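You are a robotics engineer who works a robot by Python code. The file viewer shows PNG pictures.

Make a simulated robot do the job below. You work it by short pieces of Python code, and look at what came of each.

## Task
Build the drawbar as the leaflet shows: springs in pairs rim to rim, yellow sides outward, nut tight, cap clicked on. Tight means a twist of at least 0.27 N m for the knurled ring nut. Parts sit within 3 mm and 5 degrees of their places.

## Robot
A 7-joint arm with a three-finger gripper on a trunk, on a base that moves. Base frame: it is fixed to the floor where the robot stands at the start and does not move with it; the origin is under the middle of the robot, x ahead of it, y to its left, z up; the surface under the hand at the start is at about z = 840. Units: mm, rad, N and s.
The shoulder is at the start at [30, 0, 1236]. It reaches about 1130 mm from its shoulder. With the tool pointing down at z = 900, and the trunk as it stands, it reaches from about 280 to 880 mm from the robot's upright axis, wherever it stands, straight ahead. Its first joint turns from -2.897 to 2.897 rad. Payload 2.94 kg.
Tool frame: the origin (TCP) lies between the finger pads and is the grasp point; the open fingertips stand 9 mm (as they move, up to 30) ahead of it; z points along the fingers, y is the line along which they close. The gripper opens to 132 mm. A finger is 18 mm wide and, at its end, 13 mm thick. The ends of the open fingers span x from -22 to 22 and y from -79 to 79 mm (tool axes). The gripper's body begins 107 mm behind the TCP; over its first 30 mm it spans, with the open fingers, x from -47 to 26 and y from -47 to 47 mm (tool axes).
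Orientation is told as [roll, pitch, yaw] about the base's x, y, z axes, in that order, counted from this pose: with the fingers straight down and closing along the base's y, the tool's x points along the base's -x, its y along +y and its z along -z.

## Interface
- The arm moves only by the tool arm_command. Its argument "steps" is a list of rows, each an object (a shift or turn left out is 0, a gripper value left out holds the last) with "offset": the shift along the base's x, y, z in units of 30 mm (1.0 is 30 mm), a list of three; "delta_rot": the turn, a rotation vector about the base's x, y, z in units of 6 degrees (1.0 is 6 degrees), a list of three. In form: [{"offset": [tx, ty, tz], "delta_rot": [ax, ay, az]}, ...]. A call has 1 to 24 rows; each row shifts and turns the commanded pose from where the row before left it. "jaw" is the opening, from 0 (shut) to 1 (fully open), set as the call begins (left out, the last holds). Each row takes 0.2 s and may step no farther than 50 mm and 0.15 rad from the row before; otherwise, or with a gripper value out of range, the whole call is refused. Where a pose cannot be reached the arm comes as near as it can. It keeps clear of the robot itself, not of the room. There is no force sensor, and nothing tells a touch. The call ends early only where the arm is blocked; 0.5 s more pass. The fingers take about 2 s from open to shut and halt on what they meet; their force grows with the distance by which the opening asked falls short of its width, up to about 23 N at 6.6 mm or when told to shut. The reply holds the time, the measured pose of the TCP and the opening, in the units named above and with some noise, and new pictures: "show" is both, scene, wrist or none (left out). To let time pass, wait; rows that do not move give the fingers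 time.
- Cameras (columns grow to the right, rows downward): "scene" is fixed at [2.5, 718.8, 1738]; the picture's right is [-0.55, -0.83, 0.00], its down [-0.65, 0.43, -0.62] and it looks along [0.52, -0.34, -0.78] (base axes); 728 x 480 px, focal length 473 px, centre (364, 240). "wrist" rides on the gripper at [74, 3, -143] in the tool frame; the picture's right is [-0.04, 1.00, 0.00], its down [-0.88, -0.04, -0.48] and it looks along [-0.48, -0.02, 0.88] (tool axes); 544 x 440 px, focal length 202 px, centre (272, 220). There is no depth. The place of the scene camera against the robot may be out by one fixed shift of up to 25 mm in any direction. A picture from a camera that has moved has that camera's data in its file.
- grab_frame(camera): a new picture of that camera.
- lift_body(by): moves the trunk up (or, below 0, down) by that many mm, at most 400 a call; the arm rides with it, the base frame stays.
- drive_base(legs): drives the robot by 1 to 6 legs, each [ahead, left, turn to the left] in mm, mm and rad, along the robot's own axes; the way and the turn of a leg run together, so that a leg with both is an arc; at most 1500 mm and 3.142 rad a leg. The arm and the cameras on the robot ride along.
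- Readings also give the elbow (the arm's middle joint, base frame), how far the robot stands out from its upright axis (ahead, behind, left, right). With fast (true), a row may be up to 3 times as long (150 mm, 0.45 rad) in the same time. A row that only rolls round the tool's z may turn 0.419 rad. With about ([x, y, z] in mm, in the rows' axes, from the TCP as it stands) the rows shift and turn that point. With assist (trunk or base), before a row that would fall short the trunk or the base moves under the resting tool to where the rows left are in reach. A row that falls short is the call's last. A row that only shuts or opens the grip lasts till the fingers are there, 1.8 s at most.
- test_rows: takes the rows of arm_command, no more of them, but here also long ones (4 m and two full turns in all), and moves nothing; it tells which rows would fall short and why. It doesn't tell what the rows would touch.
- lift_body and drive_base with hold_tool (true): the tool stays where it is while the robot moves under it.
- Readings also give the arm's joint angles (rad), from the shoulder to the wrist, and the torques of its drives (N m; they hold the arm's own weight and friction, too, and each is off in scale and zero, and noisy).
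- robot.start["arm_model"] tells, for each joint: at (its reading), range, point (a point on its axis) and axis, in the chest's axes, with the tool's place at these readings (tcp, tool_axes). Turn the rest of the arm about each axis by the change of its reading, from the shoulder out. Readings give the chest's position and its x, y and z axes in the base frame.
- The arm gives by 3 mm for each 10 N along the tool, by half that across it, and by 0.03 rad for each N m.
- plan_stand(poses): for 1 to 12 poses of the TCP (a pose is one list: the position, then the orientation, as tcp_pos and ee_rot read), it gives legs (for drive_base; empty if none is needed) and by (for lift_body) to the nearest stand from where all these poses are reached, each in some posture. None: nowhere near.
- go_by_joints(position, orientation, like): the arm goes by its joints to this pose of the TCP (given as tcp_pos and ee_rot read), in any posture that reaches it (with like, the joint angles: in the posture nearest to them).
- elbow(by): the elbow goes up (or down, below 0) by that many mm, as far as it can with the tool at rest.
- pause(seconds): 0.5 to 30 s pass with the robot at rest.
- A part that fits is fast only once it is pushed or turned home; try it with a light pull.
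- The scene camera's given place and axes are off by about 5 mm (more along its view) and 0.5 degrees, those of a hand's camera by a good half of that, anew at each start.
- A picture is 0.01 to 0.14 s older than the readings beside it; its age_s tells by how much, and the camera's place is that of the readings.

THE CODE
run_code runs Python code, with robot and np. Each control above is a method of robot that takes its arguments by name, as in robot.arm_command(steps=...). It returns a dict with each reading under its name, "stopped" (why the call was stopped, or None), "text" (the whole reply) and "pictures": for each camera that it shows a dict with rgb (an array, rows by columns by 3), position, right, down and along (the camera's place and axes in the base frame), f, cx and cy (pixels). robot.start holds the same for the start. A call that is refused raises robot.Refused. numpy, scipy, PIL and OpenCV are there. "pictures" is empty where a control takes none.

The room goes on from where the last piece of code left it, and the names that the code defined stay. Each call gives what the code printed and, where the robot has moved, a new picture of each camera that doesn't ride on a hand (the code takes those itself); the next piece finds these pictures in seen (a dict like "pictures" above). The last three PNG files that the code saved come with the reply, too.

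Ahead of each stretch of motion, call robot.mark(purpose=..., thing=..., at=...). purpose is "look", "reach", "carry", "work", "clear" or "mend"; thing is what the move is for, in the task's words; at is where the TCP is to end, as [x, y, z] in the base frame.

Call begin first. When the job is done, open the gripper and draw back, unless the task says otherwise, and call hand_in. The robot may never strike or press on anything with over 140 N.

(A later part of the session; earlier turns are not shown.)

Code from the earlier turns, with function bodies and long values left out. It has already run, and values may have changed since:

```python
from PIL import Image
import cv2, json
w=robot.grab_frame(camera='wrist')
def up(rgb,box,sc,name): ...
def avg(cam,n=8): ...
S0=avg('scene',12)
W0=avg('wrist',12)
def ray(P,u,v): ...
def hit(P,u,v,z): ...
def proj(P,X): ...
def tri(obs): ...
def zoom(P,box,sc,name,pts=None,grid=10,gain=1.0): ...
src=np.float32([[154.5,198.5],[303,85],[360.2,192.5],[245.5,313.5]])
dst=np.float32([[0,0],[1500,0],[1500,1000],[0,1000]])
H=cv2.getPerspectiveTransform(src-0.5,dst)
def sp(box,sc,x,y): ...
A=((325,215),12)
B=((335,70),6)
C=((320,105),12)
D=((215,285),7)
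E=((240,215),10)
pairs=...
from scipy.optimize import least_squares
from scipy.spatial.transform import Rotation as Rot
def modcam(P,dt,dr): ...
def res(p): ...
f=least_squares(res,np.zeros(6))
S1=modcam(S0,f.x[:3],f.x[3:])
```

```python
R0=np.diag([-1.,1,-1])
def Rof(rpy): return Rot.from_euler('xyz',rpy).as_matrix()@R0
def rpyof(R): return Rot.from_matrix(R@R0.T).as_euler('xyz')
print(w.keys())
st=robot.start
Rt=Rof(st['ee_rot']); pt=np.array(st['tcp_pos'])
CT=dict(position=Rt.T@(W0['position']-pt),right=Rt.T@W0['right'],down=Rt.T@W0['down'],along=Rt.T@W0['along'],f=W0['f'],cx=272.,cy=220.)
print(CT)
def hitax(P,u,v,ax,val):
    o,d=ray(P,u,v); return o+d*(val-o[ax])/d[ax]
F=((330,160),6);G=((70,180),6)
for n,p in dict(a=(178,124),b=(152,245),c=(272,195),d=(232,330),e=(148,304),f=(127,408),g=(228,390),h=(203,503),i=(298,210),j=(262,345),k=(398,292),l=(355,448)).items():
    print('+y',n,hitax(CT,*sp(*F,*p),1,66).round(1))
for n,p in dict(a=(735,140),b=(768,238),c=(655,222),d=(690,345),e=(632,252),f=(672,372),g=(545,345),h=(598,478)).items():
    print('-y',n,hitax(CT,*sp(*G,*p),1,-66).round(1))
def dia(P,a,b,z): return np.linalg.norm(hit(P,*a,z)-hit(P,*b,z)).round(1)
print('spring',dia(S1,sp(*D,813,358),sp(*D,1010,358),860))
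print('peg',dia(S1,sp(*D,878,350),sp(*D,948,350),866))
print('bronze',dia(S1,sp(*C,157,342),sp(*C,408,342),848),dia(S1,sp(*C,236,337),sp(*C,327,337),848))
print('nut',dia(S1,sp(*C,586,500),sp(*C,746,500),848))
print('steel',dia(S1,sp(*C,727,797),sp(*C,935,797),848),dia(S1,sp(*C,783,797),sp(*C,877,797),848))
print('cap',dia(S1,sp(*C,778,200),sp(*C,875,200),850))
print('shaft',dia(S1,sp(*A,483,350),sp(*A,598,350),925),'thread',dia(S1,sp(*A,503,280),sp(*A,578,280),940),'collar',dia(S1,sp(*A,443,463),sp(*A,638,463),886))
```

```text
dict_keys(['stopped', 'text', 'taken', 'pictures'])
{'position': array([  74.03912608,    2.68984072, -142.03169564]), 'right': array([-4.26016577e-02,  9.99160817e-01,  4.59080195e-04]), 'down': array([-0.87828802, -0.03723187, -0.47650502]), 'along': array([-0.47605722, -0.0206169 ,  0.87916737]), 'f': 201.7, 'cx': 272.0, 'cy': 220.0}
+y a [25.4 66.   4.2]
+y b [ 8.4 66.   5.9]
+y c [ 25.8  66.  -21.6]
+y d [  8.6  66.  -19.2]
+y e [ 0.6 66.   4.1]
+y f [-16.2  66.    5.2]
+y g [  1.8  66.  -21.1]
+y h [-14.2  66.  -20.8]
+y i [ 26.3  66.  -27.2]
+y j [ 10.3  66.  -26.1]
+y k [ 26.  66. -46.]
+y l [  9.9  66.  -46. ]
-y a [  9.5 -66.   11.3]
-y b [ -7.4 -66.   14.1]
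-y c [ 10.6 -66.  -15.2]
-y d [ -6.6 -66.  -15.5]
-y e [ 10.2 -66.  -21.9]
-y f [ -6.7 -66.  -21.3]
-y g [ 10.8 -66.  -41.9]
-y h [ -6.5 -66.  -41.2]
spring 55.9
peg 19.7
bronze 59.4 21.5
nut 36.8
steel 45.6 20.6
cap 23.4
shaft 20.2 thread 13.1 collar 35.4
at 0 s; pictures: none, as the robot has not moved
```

```python
am=robot.start['arm_model']
q0=np.array(am['at']); PT=np.array(am['point']); AX=np.array(am['axis']); AX/=np.linalg.norm(AX,axis=1)[:,None]
RNG=np.array(am['range']); TCP0=np.array(am['tcp']); TA0=np.array(am['tool_axes']).T
def fk(q,full=False):
    R=np.eye(3);t=np.zeros(3);pts=[]
    for i in range(7):
        pts.append(R@PT[i]+t)
        Ri=Rot.from_rotvec(AX[i]*(q[i]-q0[i])).as_matrix()
        t=t+R@(PT[i]-Ri@PT[i]); R=R@Ri
    if full: return R@TCP0+t,R@TA0,np.array(pts)
    return R@TCP0+t,R@TA0
def Rz(a): return Rot.from_rotvec([0,0,a]).as_matrix()
def ik(p,R,base,qi,w=0.02):
    bx,by,bh,cz=base
    pc=Rz(-bh)@(np.array(p)-[bx,by,cz]); Rc=Rz(-bh)@R
    def r(q):
        a,b=fk(q); return np.r_[(a-pc)/100,Rot.from_matrix(b@Rc.T).as_rotvec(),w*0.1*(q[2]-0.6)]
    f=least_squares(r,np.clip(qi,RNG[:,0]+1e-3,RNG[:,1]-1e-3),bounds=(RNG[:,0],RNG[:,1]))
    return f.x,np.linalg.norm(f.fun[:6])
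TH=np.arctan2(0.377,0.926)
NU=np.array([np.cos(TH),np.sin(TH),0]); NV=np.array([-np.sin(TH),np.cos(TH),0]); Z=np.array([0,0,1.])
def uv(u,v,z=0): return NU*u+NV*v+Z*z
def Rtop(yaw): return Rz(yaw)@R0
def Rside(az,pitch=0,roll=0):
    # roll 0: camera down; pitch>0: fingers point downward
    return Rz(az)@Rot.from_rotvec([0,-(np.pi/2-pitch),0]).as_matrix()@R0@Rz(roll)
print(Rside(0).round(2))
DB=np.array([502,366,0.])
for bu,bv in [(80,-80),(80,0),(70,-140)]:
  for cz in (1236,1100,1000):
    b=uv(bu,bv); base=(b[0],b[1],0,cz); print('--- base',bu,bv,cz)
    for name,p,R,qi in [
      ('bronze',[923,173,870],Rtop(TH),q0),
      ('far3',[393,710,885],Rtop(TH+0.6),q0),
      ('dbtop',[502,366,1020],Rtop(TH),q0),
      ('pick1',np.array([375,509,868])-22*NU,Rside(TH,0.07),[-1.2,0.3,0.5,1.8,1,-1,0]),
      ('pick3',np.array([310,678,868])-22*NU,Rside(TH,0.07),[-1.2,0.3,0.5,1.8,1,-1,0]),
      ('placeA',np.array([502,366,925])-22*NU,Rside(TH,0,np.pi),[-1.2,0.3,0.5,1.8,1,-1,2.5]),
      ('placeB',np.array([502,366,925])-22*NU,Rside(TH,0,np.pi),[-1.2,0.3,0.5,1.8,1,-1,-2.5])]:
        q,e=ik(p,R,base,np.array(qi,float)); print(name,q.round(2),round(e,3))
```

```text
[[-0.  0.  1.]
 [ 0.  1.  0.]
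 [-1.  0. -0.]]
--- base 80 -80 1236
bronze [-0.27  1.2   0.6   0.1  -0.    1.25 -0.12] 0.0
far3 [-1.24  1.03  0.6   0.41  0.    1.11  0.25] 0.0
dbtop [-0.84  0.25  0.6   1.57  0.    0.72  0.45] 0.0
pick1 [-1.63  1.02  0.6   1.54  1.24 -1.5   0.02] 0.0
pick3 [-1.72  1.15  0.6   0.98  1.38 -1.41 -0.41] 0.0
placeA [-1.26  0.26  1.66  1.14  0.92 -1.5   3.  ] 0.087
placeB [-1.25  0.95  0.6   1.9   0.88 -1.77 -2.9 ] 0.0
--- base 80 -80 1100
bronze [-0.27  0.99  0.6   0.19 -0.    1.37 -0.12] 0.0
far3 [-1.24  0.84  0.6   0.43  0.    1.27  0.25] 0.0
dbtop [-0.84  0.07  0.6   1.48  0.    1.    0.45] 0.0
pick1 [-1.63  0.69  0.6   1.76  1.25 -1.47 -0.08] 0.0
pick3 [-1.72  0.85  0.6   1.22  1.39 -1.4  -0.47] 0.0
placeA [-1.24 -0.11  1.5   1.57  0.87 -1.45  3.  ] 0.0
placeB [-1.24  0.64  0.49  2.19  0.87 -1.69 -3.  ] 0.0
--- base 80 -80 1000
bronze [-0.27  0.97  0.56  0.05 -0.    1.57 -0.12] 0.0
far3 [-1.24  0.79  0.6   0.31  0.    1.45  0.25] 0.0
dbtop [-0.84 -0.02  0.6   1.34  0.    1.22  0.45] 0.0
pick1 [-1.62  0.45  0.6   1.86  1.26 -1.42 -0.22] 0.0
pick3 [-1.71  0.65  0.6   1.31  1.41 -1.38 -0.57] 0.0
placeA [-1.24 -0.01  0.95  2.02  0.87 -1.45  3.  ] 0.0
placeB [-1.24  0.67 -0.01  2.57  0.84 -1.66 -3.  ] 0.089
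--- base 80 0 1236
bronze [-0.17  1.32  0.48  0.04 -0.    1.31 -0.21] 0.0
far3 [-1.17  0.84  0.6   0.81  0.    0.9   0.18] 0.0
dbtop [-0.7   0.2   0.6   1.66  0.    0.68  0.31] 0.0
pick1 [-1.56  1.03  0.6   1.71  1.16 -1.58  0.18] 0.0
pick3 [-1.68  1.07  0.6   1.26  1.31 -1.44 -0.21] 0.0
placeA [-1.08  0.21  1.66  1.31  0.73 -1.56  3.  ] 0.177
placeB [-1.05  0.99  0.6   2.01  0.71 -1.93 -2.85] 0.0
--- base 80 0 1100
bronze [-0.17  1.11  0.53  0.04 -0.    1.46 -0.21] 0.0
far3 [-1.17  0.65  0.6   0.82  0.    1.07  0.18] 0.0
dbtop [-0.7   0.    0.6   1.57  0.    0.97  0.31] 0.0
pick1 [-1.55  0.68  0.6   1.95  1.16 -1.53  0.08] 0.0
pick3 [-1.68  0.76  0.6   1.48  1.33 -1.42 -0.29] 0.0
placeA [-1.05 -0.34  1.66  1.65  0.69 -1.42  3.  ] 0.033
placeB [-1.04  0.59  0.6   2.25  0.68 -1.81 -2.95] 0.0
--- base 80 0 1000
bronze [-0.17  1.09  0.41  0.04 -0.    1.61 -0.21] 0.0
far3 [-1.17  0.55  0.6   0.75  0.    1.24  0.18] 0.0
dbtop [-0.7  -0.09  0.6   1.43  0.    1.2   0.31] 0.0
pick1 [-1.55  0.4   0.6   2.06  1.17 -1.47 -0.08] 0.0
pick3 [-1.68  0.55  0.6   1.57  1.34 -1.39 -0.41] 0.0
placeA [-1.04 -0.32  1.23  2.01  0.67 -1.39  3.  ] 0.0
placeB [-1.05  0.51  0.23  2.57  0.67 -1.72 -3.  ] 0.042
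--- base 70 -140 1236
bronze [-0.34  1.25  0.56  0.06 -0.    1.28 -0.04] 0.0
far3 [-1.27  1.46  0.23  0.08  0.    1.37  0.29] 0.0
dbtop [-0.92  0.32  0.6   1.45  0.    0.78  0.53] 0.0
pick1 [-1.65  1.05  0.6   1.37  1.27 -1.46 -0.12] 0.0
pick3 [-1.72  1.25  0.6   0.69  1.42 -1.38 -0.59] 0.0
placeA [-1.33  0.32  1.65  1.    0.95 -1.47  3.  ] 0.0
placeB [-1.33  0.93  0.6   1.79  0.95 -1.67 -3.  ] 0.0
--- base 70 -140 1100
bronze [-0.34  1.04  0.6   0.09 -0.    1.42 -0.04] 0.0
far3 [-1.27  1.28  0.28  0.06  0.    1.53  0.29] 0.0
dbtop [-0.92  0.15  0.6   1.35  0.    1.05  0.53] 0.0
pick1 [-1.65  0.73  0.6   1.59  1.28 -1.43 -0.21] 0.0
pick3 [-1.72  0.95  0.6   0.97  1.42 -1.37 -0.62] 0.0
placeA [-1.33  0.15  1.23  1.59  0.95 -1.47  3.  ] 0.0
placeB [-1.33  1.02 -0.18  2.44  0.94 -1.66 -3.  ] 0.033
--- base 70 -140 1000
bronze [-0.34  1.01  0.51  0.04 -0.    1.58 -0.04] 0.0
far3 [-1.27  1.37 -0.13  0.26  0.    1.65  0.29] 0.0
dbtop [-0.92  0.07  0.6   1.21  0.    1.26  0.53] 0.0
pick1 [-1.64  0.51  0.6   1.69  1.3  -1.4  -0.34] 0.0
pick3 [-1.72  0.75  0.6   1.08  1.44 -1.36 -0.71] 0.0
placeA [-1.33  0.28  0.62  2.08  0.95 -1.47  3.  ] 0.0
placeB [-1.31  0.79 -0.18  2.54  0.88 -1.63 -3.  ] 0.162
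at 0 s; pictures: none, as the robot has not moved
```

```python
for bu,bv in [(85,-80),(85,-40)]:
  for cz in (1236,1100,1000):
    b=uv(bu,bv); base=(b[0],b[1],0,cz); print('--- base',bu,bv,cz)
    for azd in (-45,-30,-15,0,45,60,75,90):
        az=TH+np.radians(azd); R=Rside(az,0,0)
        q,e=ik(np.array([502,366,940])-22*R[:,2],R,base,np.array([-1.2 if azd<30 else -0.3,0.3,0.5,1.8,1 if azd<30 else -1,-1,0.]))
        print(azd,q.round(2),round(e,3))
zoom(S0,(350,160,560,440),4,'a.png',gain=1.3)
```

```text
--- base 85 -80 1236
-45 [-1.38  0.94  0.6   1.39  1.78 -1.61 -0.21] 0.0
-30 [-1.4   0.9   0.6   1.61  1.53 -1.57 -0.03] 0.0
-15 [-1.36  0.89  0.6   1.8   1.24 -1.61  0.14] 0.0
0 [-1.26  0.91  0.6   1.94  0.89 -1.77  0.24] 0.0
45 [-0.51  0.93  0.6   1.99 -0.7  -1.86 -0.24] 0.0
60 [-0.36  0.9   0.6   1.87 -1.09 -1.68 -0.2 ] 0.0
75 [-0.29  0.89  0.6   1.7  -1.4  -1.58 -0.05] 0.0
90 [-0.29  0.92  0.6   1.5  -1.67 -1.58  0.13] 0.0
--- base 85 -80 1100
-45 [-1.38  0.64  0.6   1.57  1.77 -1.64 -0.33] 0.0
-30 [-1.4   0.57  0.6   1.79  1.53 -1.56 -0.18] 0.0
-15 [-1.36  0.53  0.6   1.99  1.24 -1.56 -0.02] 0.0
0 [-1.26  0.52  0.6   2.16  0.87 -1.66  0.11] 0.0
45 [-0.51  0.53  0.6   2.21 -0.67 -1.73 -0.12] 0.0
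60 [-0.36  0.53  0.6   2.08 -1.08 -1.6  -0.05] 0.0
75 [-0.29  0.55  0.6   1.89 -1.4  -1.55  0.1 ] 0.0
90 [-0.29  0.6   0.6   1.68 -1.67 -1.6   0.26] 0.0
--- base 85 -80 1000
-45 [-1.38  0.42  0.6   1.64  1.76 -1.67 -0.47] 0.0
-30 [-1.4   0.33  0.6   1.86  1.54 -1.56 -0.35] 0.0
-15 [-1.36  0.25  0.6   2.07  1.25 -1.5  -0.21] 0.0
0 [-1.26  0.2   0.6   2.24  0.87 -1.5  -0.08] 0.0
45 [-0.51  0.19  0.6   2.31 -0.66 -1.53  0.03] 0.0
60 [-0.36  0.23  0.6   2.16 -1.08 -1.49  0.14] 0.0
75 [-0.29  0.29  0.6   1.96 -1.41 -1.52  0.28] 0.0
90 [-0.29  0.38  0.6   1.75 -1.66 -1.61  0.42] 0.0
--- base 85 -40 1236
-45 [-1.34  0.92  0.6   1.49  1.74 -1.59 -0.13] 0.0
-30 [-1.35  0.89  0.6   1.7   1.48 -1.57  0.04] 0.0
-15 [-1.3   0.9   0.6   1.87  1.18 -1.65  0.21] 0.0
0 [-1.17  0.93  0.6   2.    0.82 -1.84  0.28] 0.0
45 [-0.37  0.93  0.6   1.99 -0.84 -1.83 -0.28] 0.0
60 [-0.24  0.9   0.6   1.86 -1.2  -1.65 -0.2 ] 0.0
75 [-0.2   0.89  0.6   1.69 -1.5  -1.57 -0.04] 0.0
90 [-0.21  0.92  0.6   1.48 -1.75 -1.59  0.14] 0.0
--- base 85 -40 1100
-45 [-1.34  0.6   0.6   1.67  1.73 -1.61 -0.26] 0.0
-30 [-1.35  0.55  0.6   1.89  1.48 -1.56 -0.11] 0.0
-15 [-1.3   0.52  0.6   2.07  1.17 -1.59  0.05] 0.0
0 [-1.17  0.53  0.6   2.22  0.79 -1.72  0.15] 0.0
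45 [-0.37  0.53  0.6   2.22 -0.81 -1.71 -0.15] 0.0
60 [-0.24  0.53  0.6   2.07 -1.19 -1.59 -0.05] 0.0
75 [-0.2   0.55  0.6   1.88 -1.5  -1.56  0.11] 0.0
90 [-0.21  0.61  0.6   1.66 -1.74 -1.62  0.27] 0.0
--- base 85 -40 1000
-45 [-1.34  0.38  0.6   1.74  1.72 -1.64 -0.42] 0.0
-30 [-1.35  0.29  0.6   1.96  1.49 -1.54 -0.29] 0.0
-15 [-1.3   0.23  0.6   2.16  1.18 -1.51 -0.15] 0.0
0 [-1.17  0.18  0.6   2.32  0.78 -1.54 -0.03] 0.0
45 [-0.37  0.19  0.6   2.31 -0.8  -1.54  0.03] 0.0
60 [-0.24  0.23  0.6   2.15 -1.19 -1.51  0.16] 0.0
75 [-0.2   0.3   0.6   1.95 -1.5  -1.55  0.3 ] 0.0
90 [-0.21  0.39  0.6   1.73 -1.73 -1.64  0.42] 0.0
at 0 s; pictures: a.png
```

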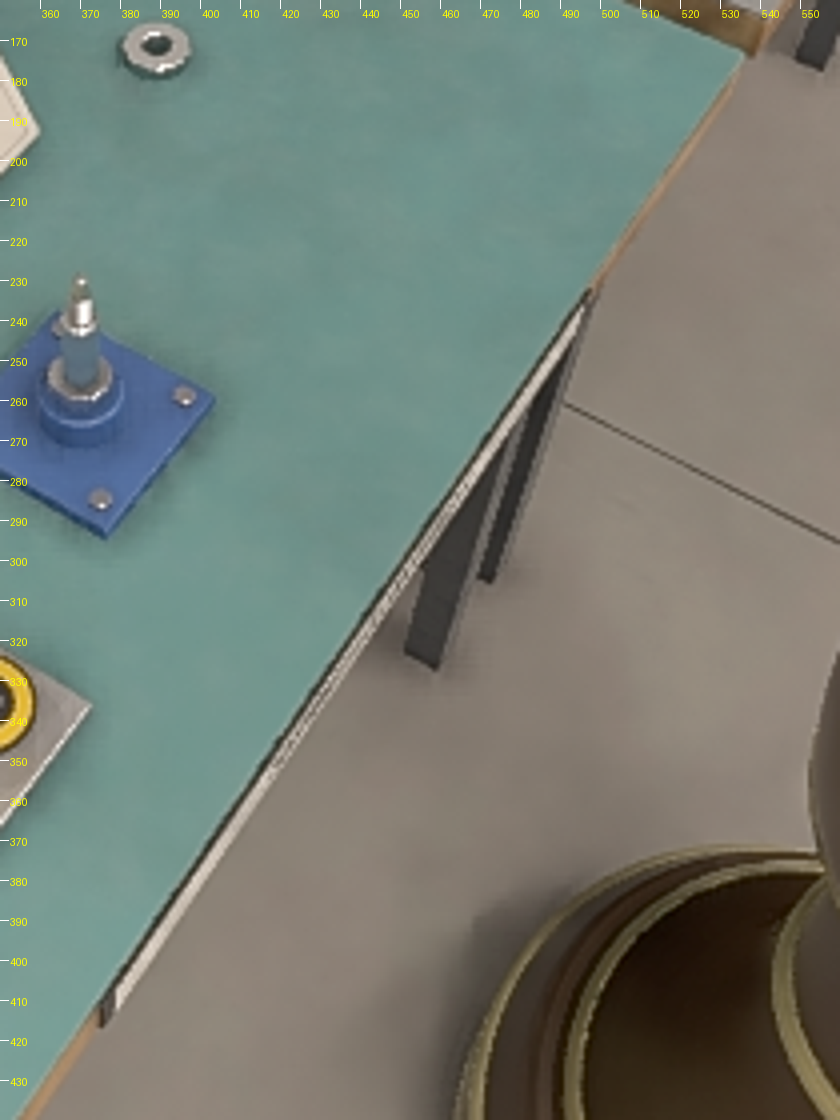

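```python
L=[robot.grab_frame(camera='wrist')['pictures']['wrist'] for i in range(4)]
for l in L: print(l['position'],l['along'])
robot.mark(purpose='reach',thing='bronze washer',at=[566,87,1235])
r=robot.drive_base(legs=[[106,-20,0]])
print(r['text'])
W1=avg('wrist',8)
zoom(W1,(0,0,544,440),2,'a.png',grid=50)
```

```text
[ 385.7  109.6 1377.3] [ 0.4752 -0.0219 -0.8796]
[ 385.7  109.6 1377.3] [ 0.4752 -0.0219 -0.8796]
[ 385.7  109.6 1377.3] [ 0.4752 -0.0219 -0.8796]
[ 385.7  109.6 1377.3] [ 0.4752 -0.0219 -0.8796]
time_s: 1.6
tcp_pos: [561.4, 88.1, 1236.4]
ee_rot: [-0.004, -0.002, 0.001]
gripper_width: 132.2
joint angles: [-0.246, -0.182, 0.415, 1.826, -0.002, 1.079, 0.246]
joint torques: [1.22, -10.22, -18.53, -14.13, 0.26, -0.34, 0.04]
elbow: [187.4, -5.6, 1664.1]
trunk travel left (down, up): [-300.0, 240.0]
robot x, y, heading: [107.3, -18.5, -0.002]
stands out: [512.0, 296.0, 296.0, 270.0]
chest position: [108.7, -17.0, 1235.0]
chest axes: [[1.0, -0.0012, -0.0016], [0.0012, 1.0, -0.0021], [0.0016, 0.0021, 1.0]]
at 2 s; pictures: scene, a.png
```

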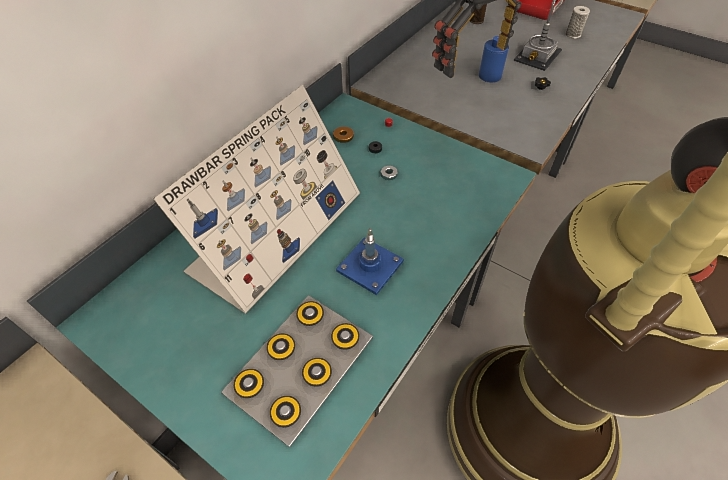

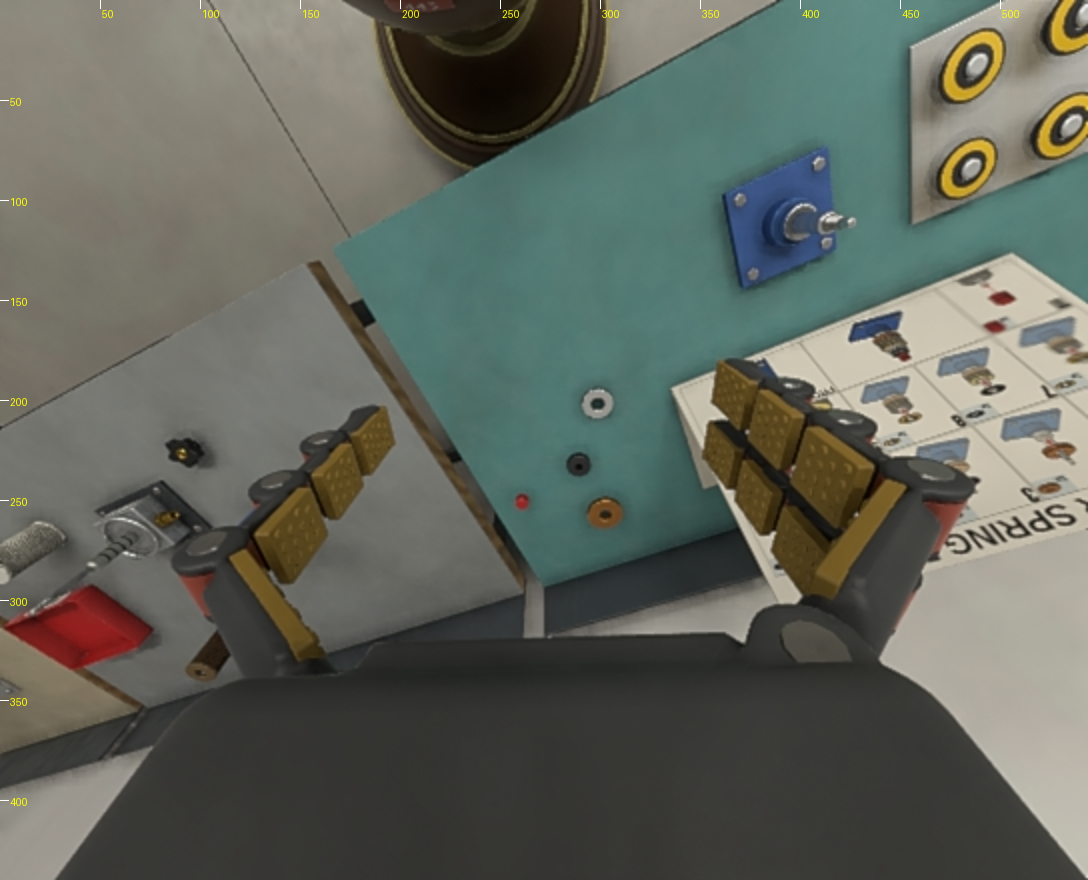

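```python
from scipy.spatial.transform import Slerp
LOG=[]; VIEWS={'W0':W0,'W1':W1}
CN_p=np.array([74.0,2.7,-142.6]); CN_R=np.c_[CT['right'],CT['down'],CT['along']]
U_,_,V_=np.linalg.svd(CN_R); CN_R=U_@V_
def camR(P):
    M=np.c_[P['right'],P['down'],P['along']]; U_,_,V_=np.linalg.svd(M); return U_@V_
def toolpose(P):
    R=camR(P)@CN_R.T; return np.array(P['position'])-R@CN_p,R
last=r; LOG.append((r,W1))
CMD=[np.array(r['tcp_pos'],float),Rof(r['ee_rot'])]
def plan(wps,start=None,v=42.,w=0.13,blend=0.35,ramp=2.0,endramp=None):
    P=[(start or CMD)[0]]+[np.array(a[0],float) for a in wps]; Rs=[(start or CMD)[1]]
    for a in wps: Rs.append(a[1] if a[1] is not None else Rs[-1])
    pts=[];qs=[]
    for i in range(len(P)-1):
        rv=Rot.from_matrix(Rs[i+1]@Rs[i].T).as_rotvec()
        T=max(np.linalg.norm(P[i+1]-P[i])/v,np.linalg.norm(rv)/w,0.02); n=max(2,int(T*40))
        for k in range(n):
            s=k/n; pts.append(P[i]+s*(P[i+1]-P[i])); qs.append((Rot.from_rotvec(rv*s)*Rot.from_matrix(Rs[i])).as_quat())
    pts.append(P[-1]); qs.append(Rot.from_matrix(Rs[-1]).as_quat())
    pts=np.array(pts); qs=np.array(qs)
    for i in range(1,len(qs)):
        if qs[i]@qs[i-1]<0: qs[i]*=-1
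    N=len(pts); h=int(blend*80); sp_=pts.copy(); sq=qs.copy()
    for i in range(N):
        k=min(h,i,N-1-i); sp_[i]=pts[i-k:i+k+1].mean(0); sq[i]=qs[i-k:i+k+1].mean(0)
    T=(N-1)/40.; er=ramp if endramp is None else endramp
    n=max(1,int(np.ceil(T+(ramp+er)/2*min(1,T/1.5))))
    vel=np.array([min(1,(k+0.7)/(ramp+0.7),(n-k-0.3)/(er+0.7)) for k in range(n)]); s=np.cumsum(vel)/vel.sum()*(N-1)
    out=[]
    for x in s:
        i=min(int(x),N-2); f=x-i
        out.append((sp_[i]*(1-f)+sp_[i+1]*f,Rot.from_quat(sq[i]*(1-f)+sq[i+1]*f).as_matrix()))
    return out
def rows_of(poses,start=None):
    p,R=start or CMD; rows=[]
    for a,B in poses:
        rows.append({'offset':[float(x) for x in (a-p)/30],'delta_rot':[float(x) for x in Rot.from_matrix(B@R.T).as_rotvec()/np.radians(6)]}); p,R=a,B
    return rows
def run(poses,jaw=None,quiet=False,**kw):
    global last
    nc=int(np.ceil(len(poses)/24)); per=int(np.ceil(len(poses)/nc))
    for c in range(nc):
        ch=poses[c*per:(c+1)*per]; a=dict(steps=rows_of(ch),**kw)
        if jaw is not None and c==0: a['jaw']=float(jaw/132.)
        last=robot.arm_command(**a)
        CMD[0],CMD[1]=ch[-1][0].copy(),ch[-1][1].copy()
        if last['stopped']:
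            print('STOPPED',last['text']); CMD[0],CMD[1]=np.array(last['tcp_pos'],float),Rof(last['ee_rot']); return False
    if not quiet: rep()
    return True
def rep():
    print('t',last['time_s'],'tcp',last['tcp_pos'],'cmd',CMD[0].round(1),'rot err',(Rot.from_matrix(Rof(last['ee_rot'])@CMD[1].T).as_rotvec()).round(4),'w',last['gripper_width'],'\n q',last['joint angles'],'tq',last['joint torques'])
def go(wps,jaw=None,quiet=False,**kw): return run(plan(wps,**kw),jaw,quiet)
def grip(wd): return run([(CMD[0].copy(),CMD[1].copy())],jaw=wd)
def look(name,n=6):
    P=avg('wrist',n); P['w']=last['gripper_width']; VIEWS[name]=P; LOG.append((last,P)); p,R=toolpose(P)
    print(name,'tool by cam',p.round(2),'d',(p-CMD[0]).round(2),'rot',Rot.from_matrix(R@CMD[1].T).as_rotvec().round(4)); return P
def test(wps,start=None):
    r=robot.test_rows(steps=rows_of([(np.array(a,float),b) for a,b in wps],start)); print(r['text']); return r
wp=[([860,150,1040],Rtop(0.12)),([918,172,950],Rtop(0.15))]
test(wp+[([923,173,868],Rtop(0.15))])
robot.mark(purpose='reach',thing='bronze washer',at=[918,172,950])
go(wp,jaw=82)
W2=look('W2'); zoom(W2,(0,0,544,440),2,'a.png',grid=50)
```

```text
every row is in reach
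t 5.8 tcp [920.2, 169.7, 952.0] cmd [918. 172. 950.] rot err [ 0.0005  0.0031 -0.003 ] w 81.6 
 q [-0.236, 1.007, 0.258, 0.794, 0.003, 1.077, 0.087] tq [0.13, -32.56, -26.17, -14.75, 0.2, -0.24, -0.02]
W2 tool by cam [921.75 169.65 952.47] d [ 3.75 -2.35  2.47] rot [ 0.002   0.0047 -0.0058]
at 6 s; pictures: scene, a.png
```

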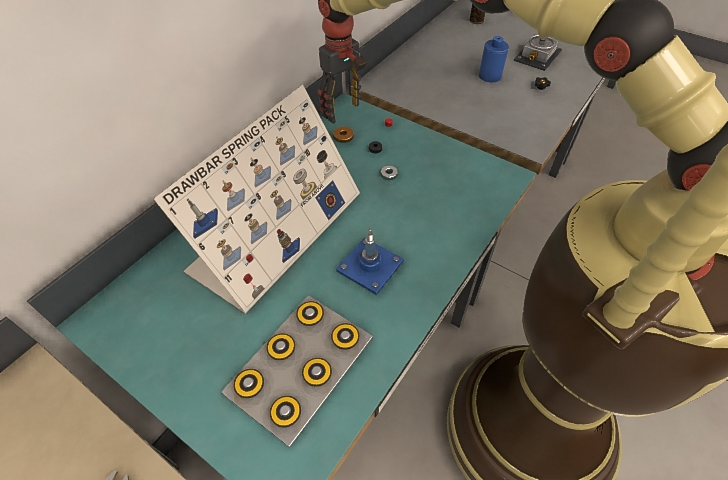

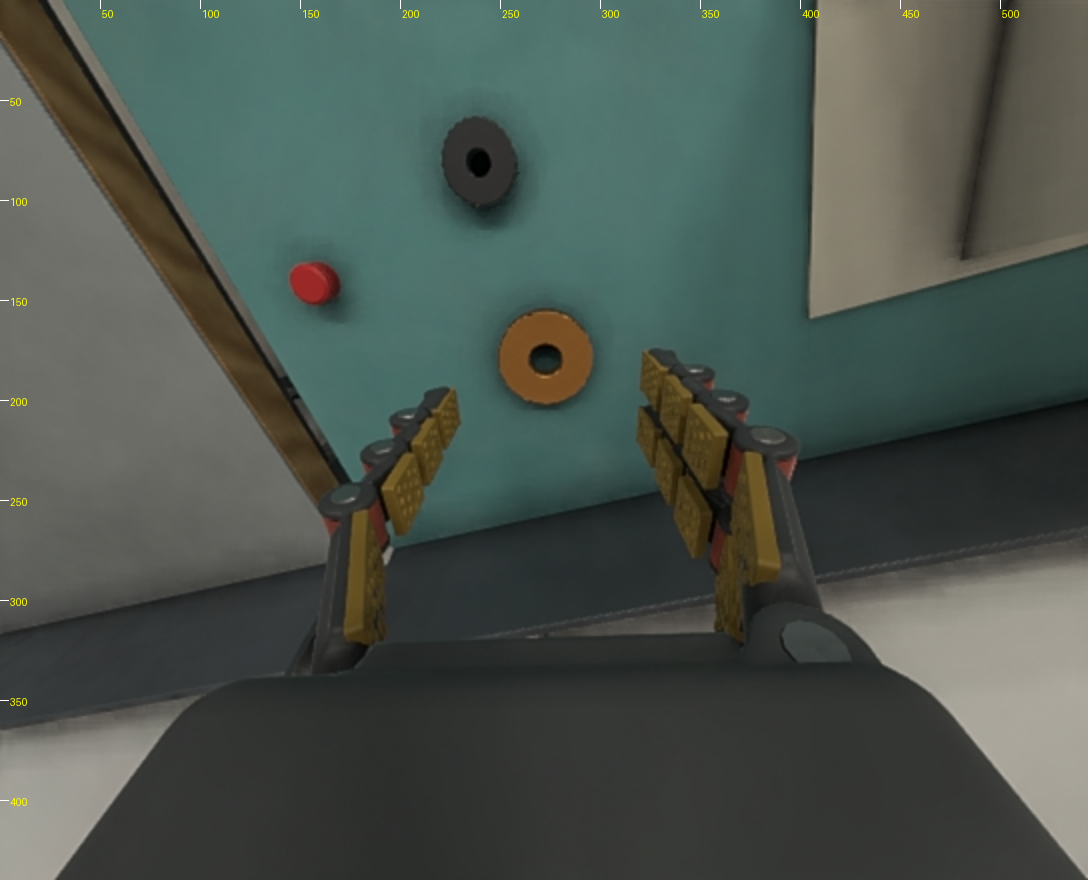

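```python
zoom(W2,(190,145,370,265),7,'a.png',gain=1.3)
zoom(W2,(130,45,290,175),7,'b.png',gain=1.5)
zoom(W1,(350,30,544,160),6,'c.png')
print(last['text'])
for rr,P in LOG:
    R=Rof(rr['ee_rot']); print(R.T@(P['position']-np.array(rr['tcp_pos'])),Rot.from_matrix(R.T@camR(P)@CN_R.T).as_rotvec().round(4))
```

```text
time_s: 5.8
tcp_pos: [920.2, 169.7, 952.0]
ee_rot: [0.001, 0.003, 0.147]
gripper_width: 81.6
joint angles: [-0.236, 1.007, 0.258, 0.794, 0.003, 1.077, 0.087]
joint torques: [0.13, -32.56, -26.17, -14.75, 0.2, -0.24, -0.02]
elbow: [540.8, 72.8, 1382.4]
joints allow a turn about the tool's z of: [2.793, -2.967]
trunk travel left (down, up): [-300.0, 240.0]
robot x, y, heading: [107.0, -18.4, -0.002]
stands out: [871.0, 296.0, 297.0, 270.0]
chest position: [115.3, -17.3, 1235.8]
chest axes: [[1.0, -0.0012, -0.0069], [0.0012, 1.0, -0.0025], [0.0069, 0.0025, 1.0]]
[  73.01221695    3.50548168 -141.96146581] [-0.0018  0.0016  0.0018]
[  72.27553348    2.39073885 -143.1814989 ] [-0.0017  0.0013  0.0028]
at 6 s; pictures: a.png, b.png, c.png
```

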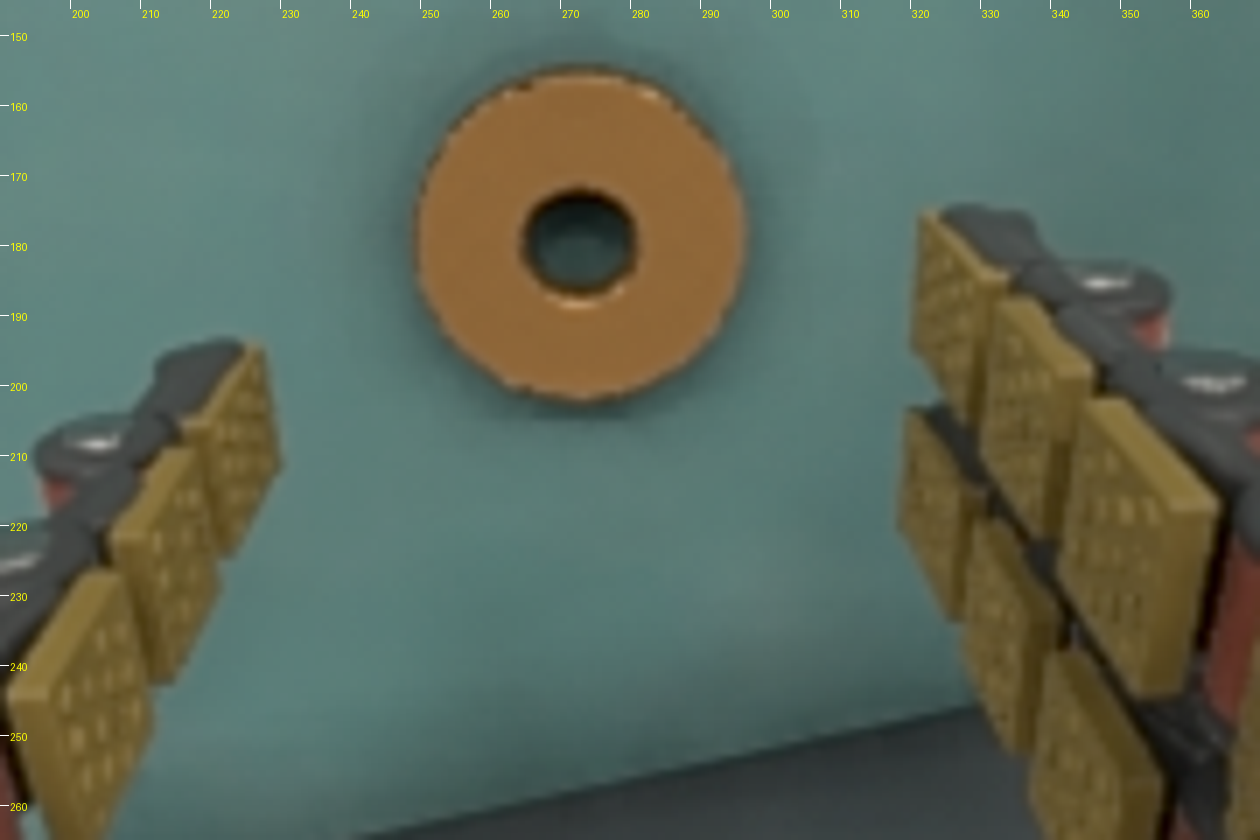

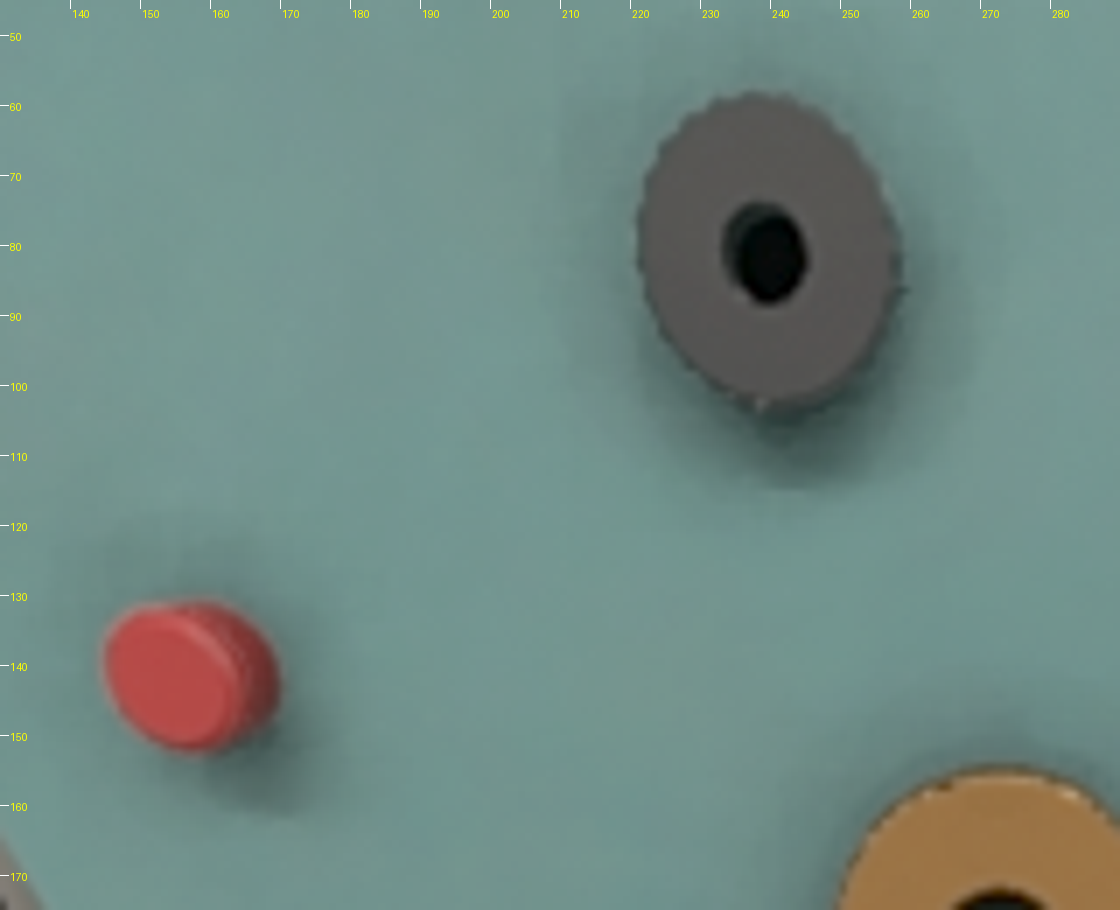

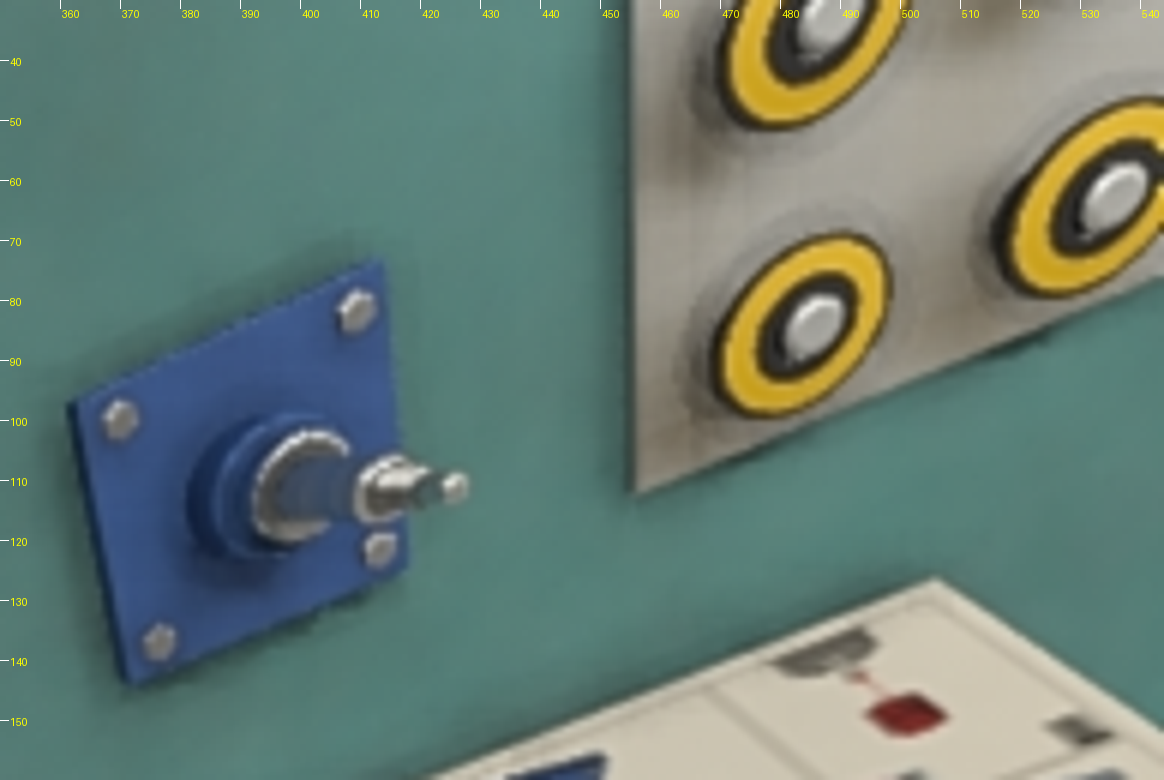

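```python
CN_p=np.array([73.6,2.9,-142.7]); CN_R=Rot.from_rotvec([-0.0012,0.001,0.0015]).as_matrix()@CN_R
VIEWS['S0']=S0
OBS=[]
for k,(a,b) in pairs.items(): OBS+=[('S0',k,*a,0.35),('W0',k,*b,0.35)]
H1=((350,30),6);H2=((190,145),7);H3=((130,45),7)
for k,p in dict(tip=(456,486),bolt1=(120,418),bolt2=(356,310),bolt3=(160,641),bolt4=(380,549),p_far1=(817,325),p_far2=(1116,195),trayc2=(635,492),leaf_bl=(935,577)).items(): OBS.append(('W1',k,*sp(*H1,*p),0.35))
OBS+=[('S0','bolt4',*sp(*A,226,618),0.35)]
OBS+=[('W2','bronze',*sp(*H2,580,246),0.3),('W2','nut',*sp(*H3,765,253),0.3),('W2','cap',*sp(*H3,170,678),0.4)]
def cen(P,u,v,r,fn):
    x0,y0=int(u-r),int(v-r); a=fn(P['rgb'][y0:y0+2*r+1,x0:x0+2*r+1].astype(float)); a=np.clip(a,0,None); yy,xx=np.mgrid[:a.shape[0],:a.shape[1]]
    return x0+0.5+(a*xx).sum()/a.sum(),y0+0.5+(a*yy).sum()/a.sum()
# finger pad corners: (w, side, xidx, back, u, v)
FO=[]
for side,x,back,p in [(1,(1,1),0,(178,124)),(1,(1,-1),0,(152,245)),(1,(-1,1),0,(148,304)),(1,(-1,-1),0,(127,408)),(1,(1,1),1,(272,195)),(1,(1,-1),1,(232,330)),(1,(-1,-1),1,(203,503))]: FO.append((132.2,side,x,back,*sp(*F,*p)))
for side,x,back,p in [(-1,(0,1),0,(735,140)),(-1,(0,-1),0,(768,238)),(-1,(0,1),1,(655,222)),(-1,(0,-1),1,(690,345))]: FO.append((132.2,side,x,back,*sp(*G,*p)))
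for side,x,back,p in [(1,(1,1),0,(920,213)),(1,(1,-1),0,(912,342)),(1,(-1,1),0,(906,410)),(1,(-1,-1),0,(897,523)),(1,(1,1),1,(986,282)),(1,(-1,-1),1,(952,620)),(-1,(0,1),0,(262,346)),(-1,(0,-1),0,(283,464)),(-1,(0,1),1,(200,424)),(-1,(0,-1),1,(232,556))]: FO.append((81.6,side,x,back,*sp(*H2,*p)))
def wcam(P,c):
    p,R=toolpose(P); Rc=R@Rot.from_rotvec(c[3:6]).as_matrix()@CN_R
    Q=dict(P); Q['position']=p+R@(CN_p+c[:3]); Q['right'],Q['down'],Q['along']=Rc.T; return Q
def tcam(c):
    Rc=Rot.from_rotvec(c[3:6]).as_matrix()@CN_R
    return dict(position=CN_p+c[:3],right=Rc[:,0],down=Rc[:,1],along=Rc[:,2],f=201.7,cx=272.,cy=220.)
def BA(verbose=True):
    names=sorted({o[1] for o in OBS if sum(1 for x in OBS if x[1]==o[1])>1}); ws=sorted({f_[0] for f_ in FO})
    X0=[tri([((S1 if o[0]=='S0' else VIEWS[o[0]]),o[2],o[3]) for o in OBS if o[1]==n])[0] for n in names]
    x0=np.r_[np.zeros(6),-8,-8,-22,0,0,0,13,8.5,26,0,[20]*len(ws),np.ravel(X0)]
    def r(x):
        c=x[:6]; cams={v:(modcam(S0,x[6:9],x[9:12]) if v=='S0' else wcam(VIEWS[v],c)) for v in {o[0] for o in OBS}}
        X=x[16+len(ws):].reshape(-1,3); out=[]
        for v,n,a,b,s in OBS:
            if n in names: out+=list((proj(cams[v],X[names.index(n)])-[a,b])/s)
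        T=tcam(c)
        for w_,side,(xi,xj),back,a,b in FO:
            out+=list((proj(T,[xi*x[12]+xj*x[13],side*(w_/2+x[15]),x[16+ws.index(w_)]-back*x[14]])-[a,b])/0.5)
        return np.r_[out,c[:3]/2.5,c[3:]/0.005,x[6:9]/18,x[9:12]/0.007,(x[16+ws.index(132.2)]-8.7)/0.7,x[15]/0.5]
    f=least_squares(r,x0,loss='soft_l1',f_scale=2); x=f.x
    cov=np.linalg.inv(f.jac.T@f.jac); sd=np.sqrt(np.diag(cov))
    print('wrist',x[:6].round(4),sd[:6].round(4)); print('scene',x[6:12].round(4)); print('pads',x[12:16].round(2),dict(zip(ws,x[16:16+len(ws)].round(1))),'rms',np.sqrt(np.mean(f.fun**2)))
    X=x[16+len(ws):].reshape(-1,3); SD=sd[16+len(ws):].reshape(-1,3)
    if verbose:
        for n,a,s in zip(names,X,SD): print(n,a.round(1),s.round(1))
    return x[:6],modcam(S0,x[6:9],x[9:12]),dict(zip(names,X))
cw,S2,PTS=BA()
```

```text
wrist [-1.2053e+00 -1.0517e+00  3.3020e-01  4.0000e-03 -7.9000e-03  1.0000e-04] [0.5855 0.3726 1.1783 0.0022 0.0021 0.0012]
scene [-6.16470e+00 -1.29929e+01 -2.03038e+01  7.80000e-03 -2.00000e-04
  3.00000e-03]
pads [12.83  8.33 25.77  0.6 ] {81.6: np.float64(25.3), 132.2: np.float64(8.7)} rms 0.810194987965649
bolt1 [482.1 305.3 856.6] [1.1 1.1 2.2]
bolt2 [451.9 383.3 855.1] [1.1 1.2 2.2]
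bolt4 [529.9 414.4 855.5] [1.1 1.3 2.3]
bronze [926.4 169.  851.5] [0.9 0.4 2.5]
cap [894.7  32.9 856.3] [0.8 1.2 2.3]
collar [506.  360.4 890.5] [1.2 1.2 2.4]
leaf_bl [550.6 646.1 842.1] [1.3 1.9 2.5]
leaf_br [706.7 255.5 848. ] [1.8 1.  2.7]
nut [828.8 125.5 854.3] [0.7 0.5 2. ]
p_far1 [464.  536.4 868.5] [1.1 1.6 2.3]
p_far2 [431.4 620.3 867.4] [1.1 1.9 2.4]
p_near1 [380.5 503.2 868.1] [1.1 1.6 2.4]
p_near2 [348.1 587.6 867.4] [1.1 1.9 2.5]
shoulder [506.8 360.8 936.3] [1.1 1.2 2.3]
steel [724.6 152.6 853.2] [2.  1.2 2.9]
tip [505.2 359.9 971.2] [0.9 1.2 2.1]
trayc1 [358.4 452.4 843.1] [1.1 1.5 2.5]
trayc2 [515.1 513.9 844. ] [1.1 1.5 2.3]
at 6 s; pictures: none, as the robot has not moved
```

```python
def sync(P=None):
    p,R=toolpose(P or avg('wrist',1)); CMD[0],CMD[1]=p,R
def tipz(w): return 30-(67.7-np.sqrt(67.7**2-((w-34)/2)**2))
sync(W2)
robot.mark(purpose='reach',thing='bronze washer',at=[926.4,169,875])
go([([926.4,169,875],Rtop(0.15))],jaw=74,v=25)
W3=look('W3'); zoom(W3,(130,0,400,270),4.5,'a.png',gain=1.3)
```

```text
t 7.4 tcp [925.4, 168.9, 878.6] cmd [926.4 169.  875. ] rot err [-0.0086 -0.0033  0.003 ] w 74.3 
 q [-0.237, 1.131, 0.26, 0.726, -0.009, 1.018, 0.087] tq [-0.22, -28.46, -22.1, -11.48, 0.53, -0.75, -0.06]
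W3 tool by cam [927.26 168.76 879.2 ] d [ 0.86 -0.24  4.2 ] rot [-0.008  -0.0063  0.005 ]
at 7 s; pictures: scene, a.png
```

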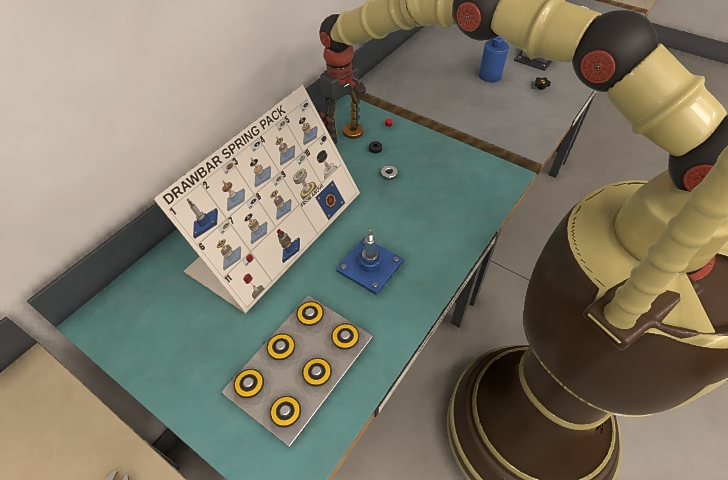

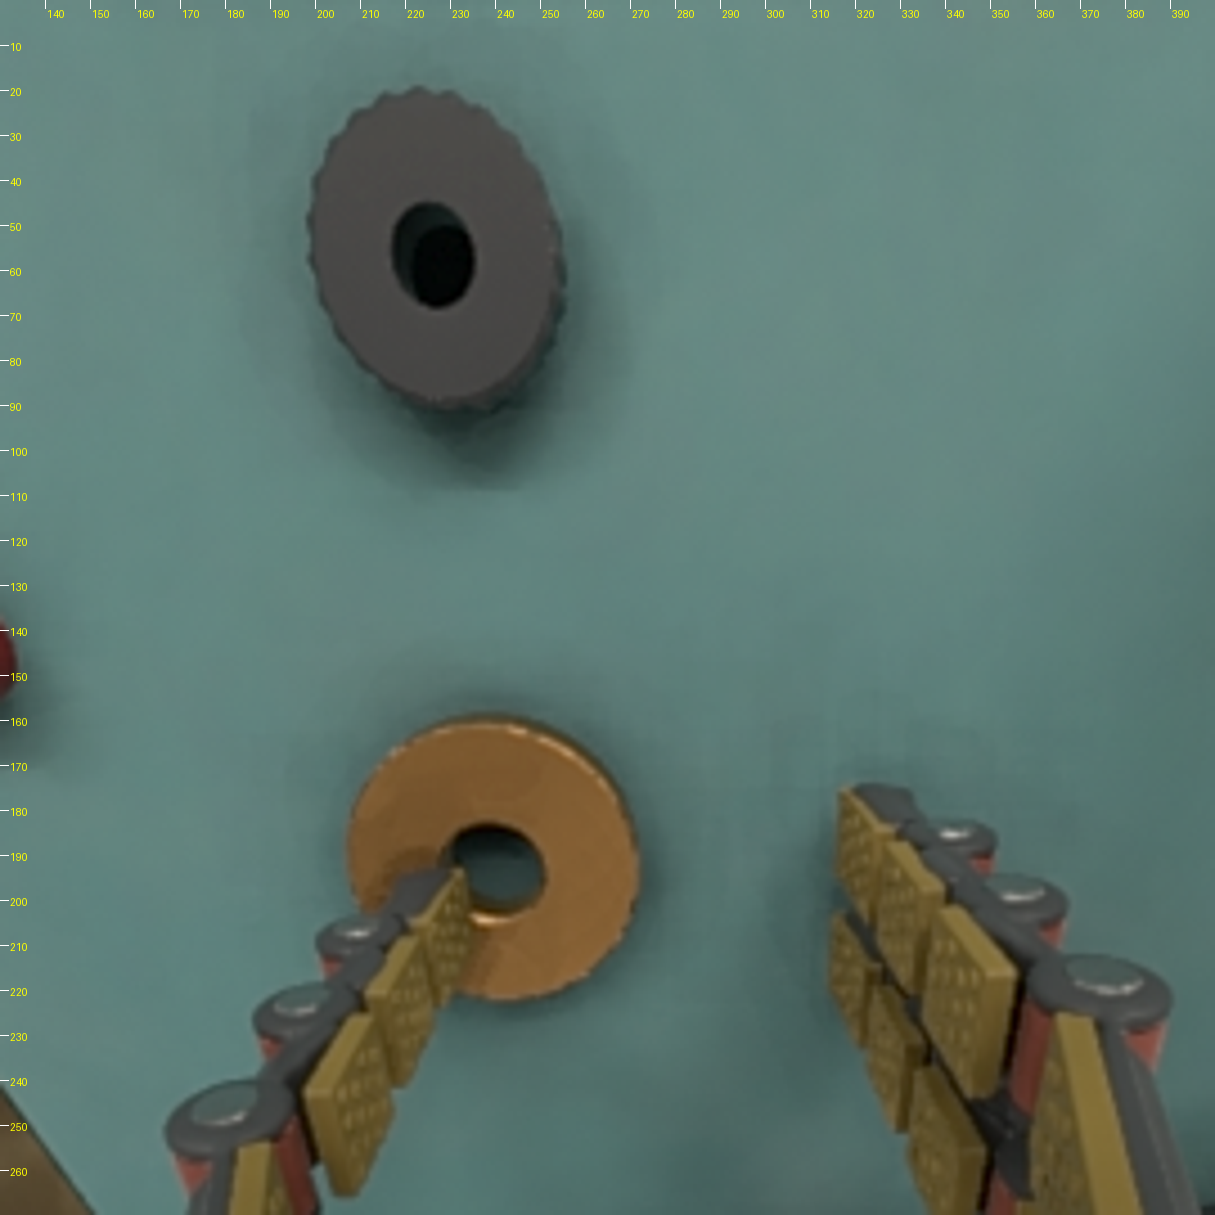

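```python
S3=avg('scene',8)
d=np.abs(S3['rgb'].astype(int)-S0['rgb'].astype(int)).max(2)
Image.fromarray(np.clip(d*4,0,255).astype(np.uint8)).resize((1456,960)).save('b.png')
zoom(S3,(310,90,410,190),10,'c.png')
H4=((130,0),4.5)
Wc=wcam(W3,cw)
for p in [(347,860),(640,868),(490,722),(505,1000)]: print(hit(Wc,*sp(*H4,*p),852).round(1))
print('hole',hit(Wc,*sp(*H4,494,872),852).round(1))
print('nut',hit(Wc,*sp(*H4,433,256),854.5).round(1))
```

```text
[926.1 108.2 852. ]
[921.  166.2 852. ]
[895.8 135.6 852. ]
[954.5 140.7 852. ]
hole [925.2 137.3 852. ]
nut [829.4 125.7 854.5]
at 7 s; pictures: b.png, c.png
```

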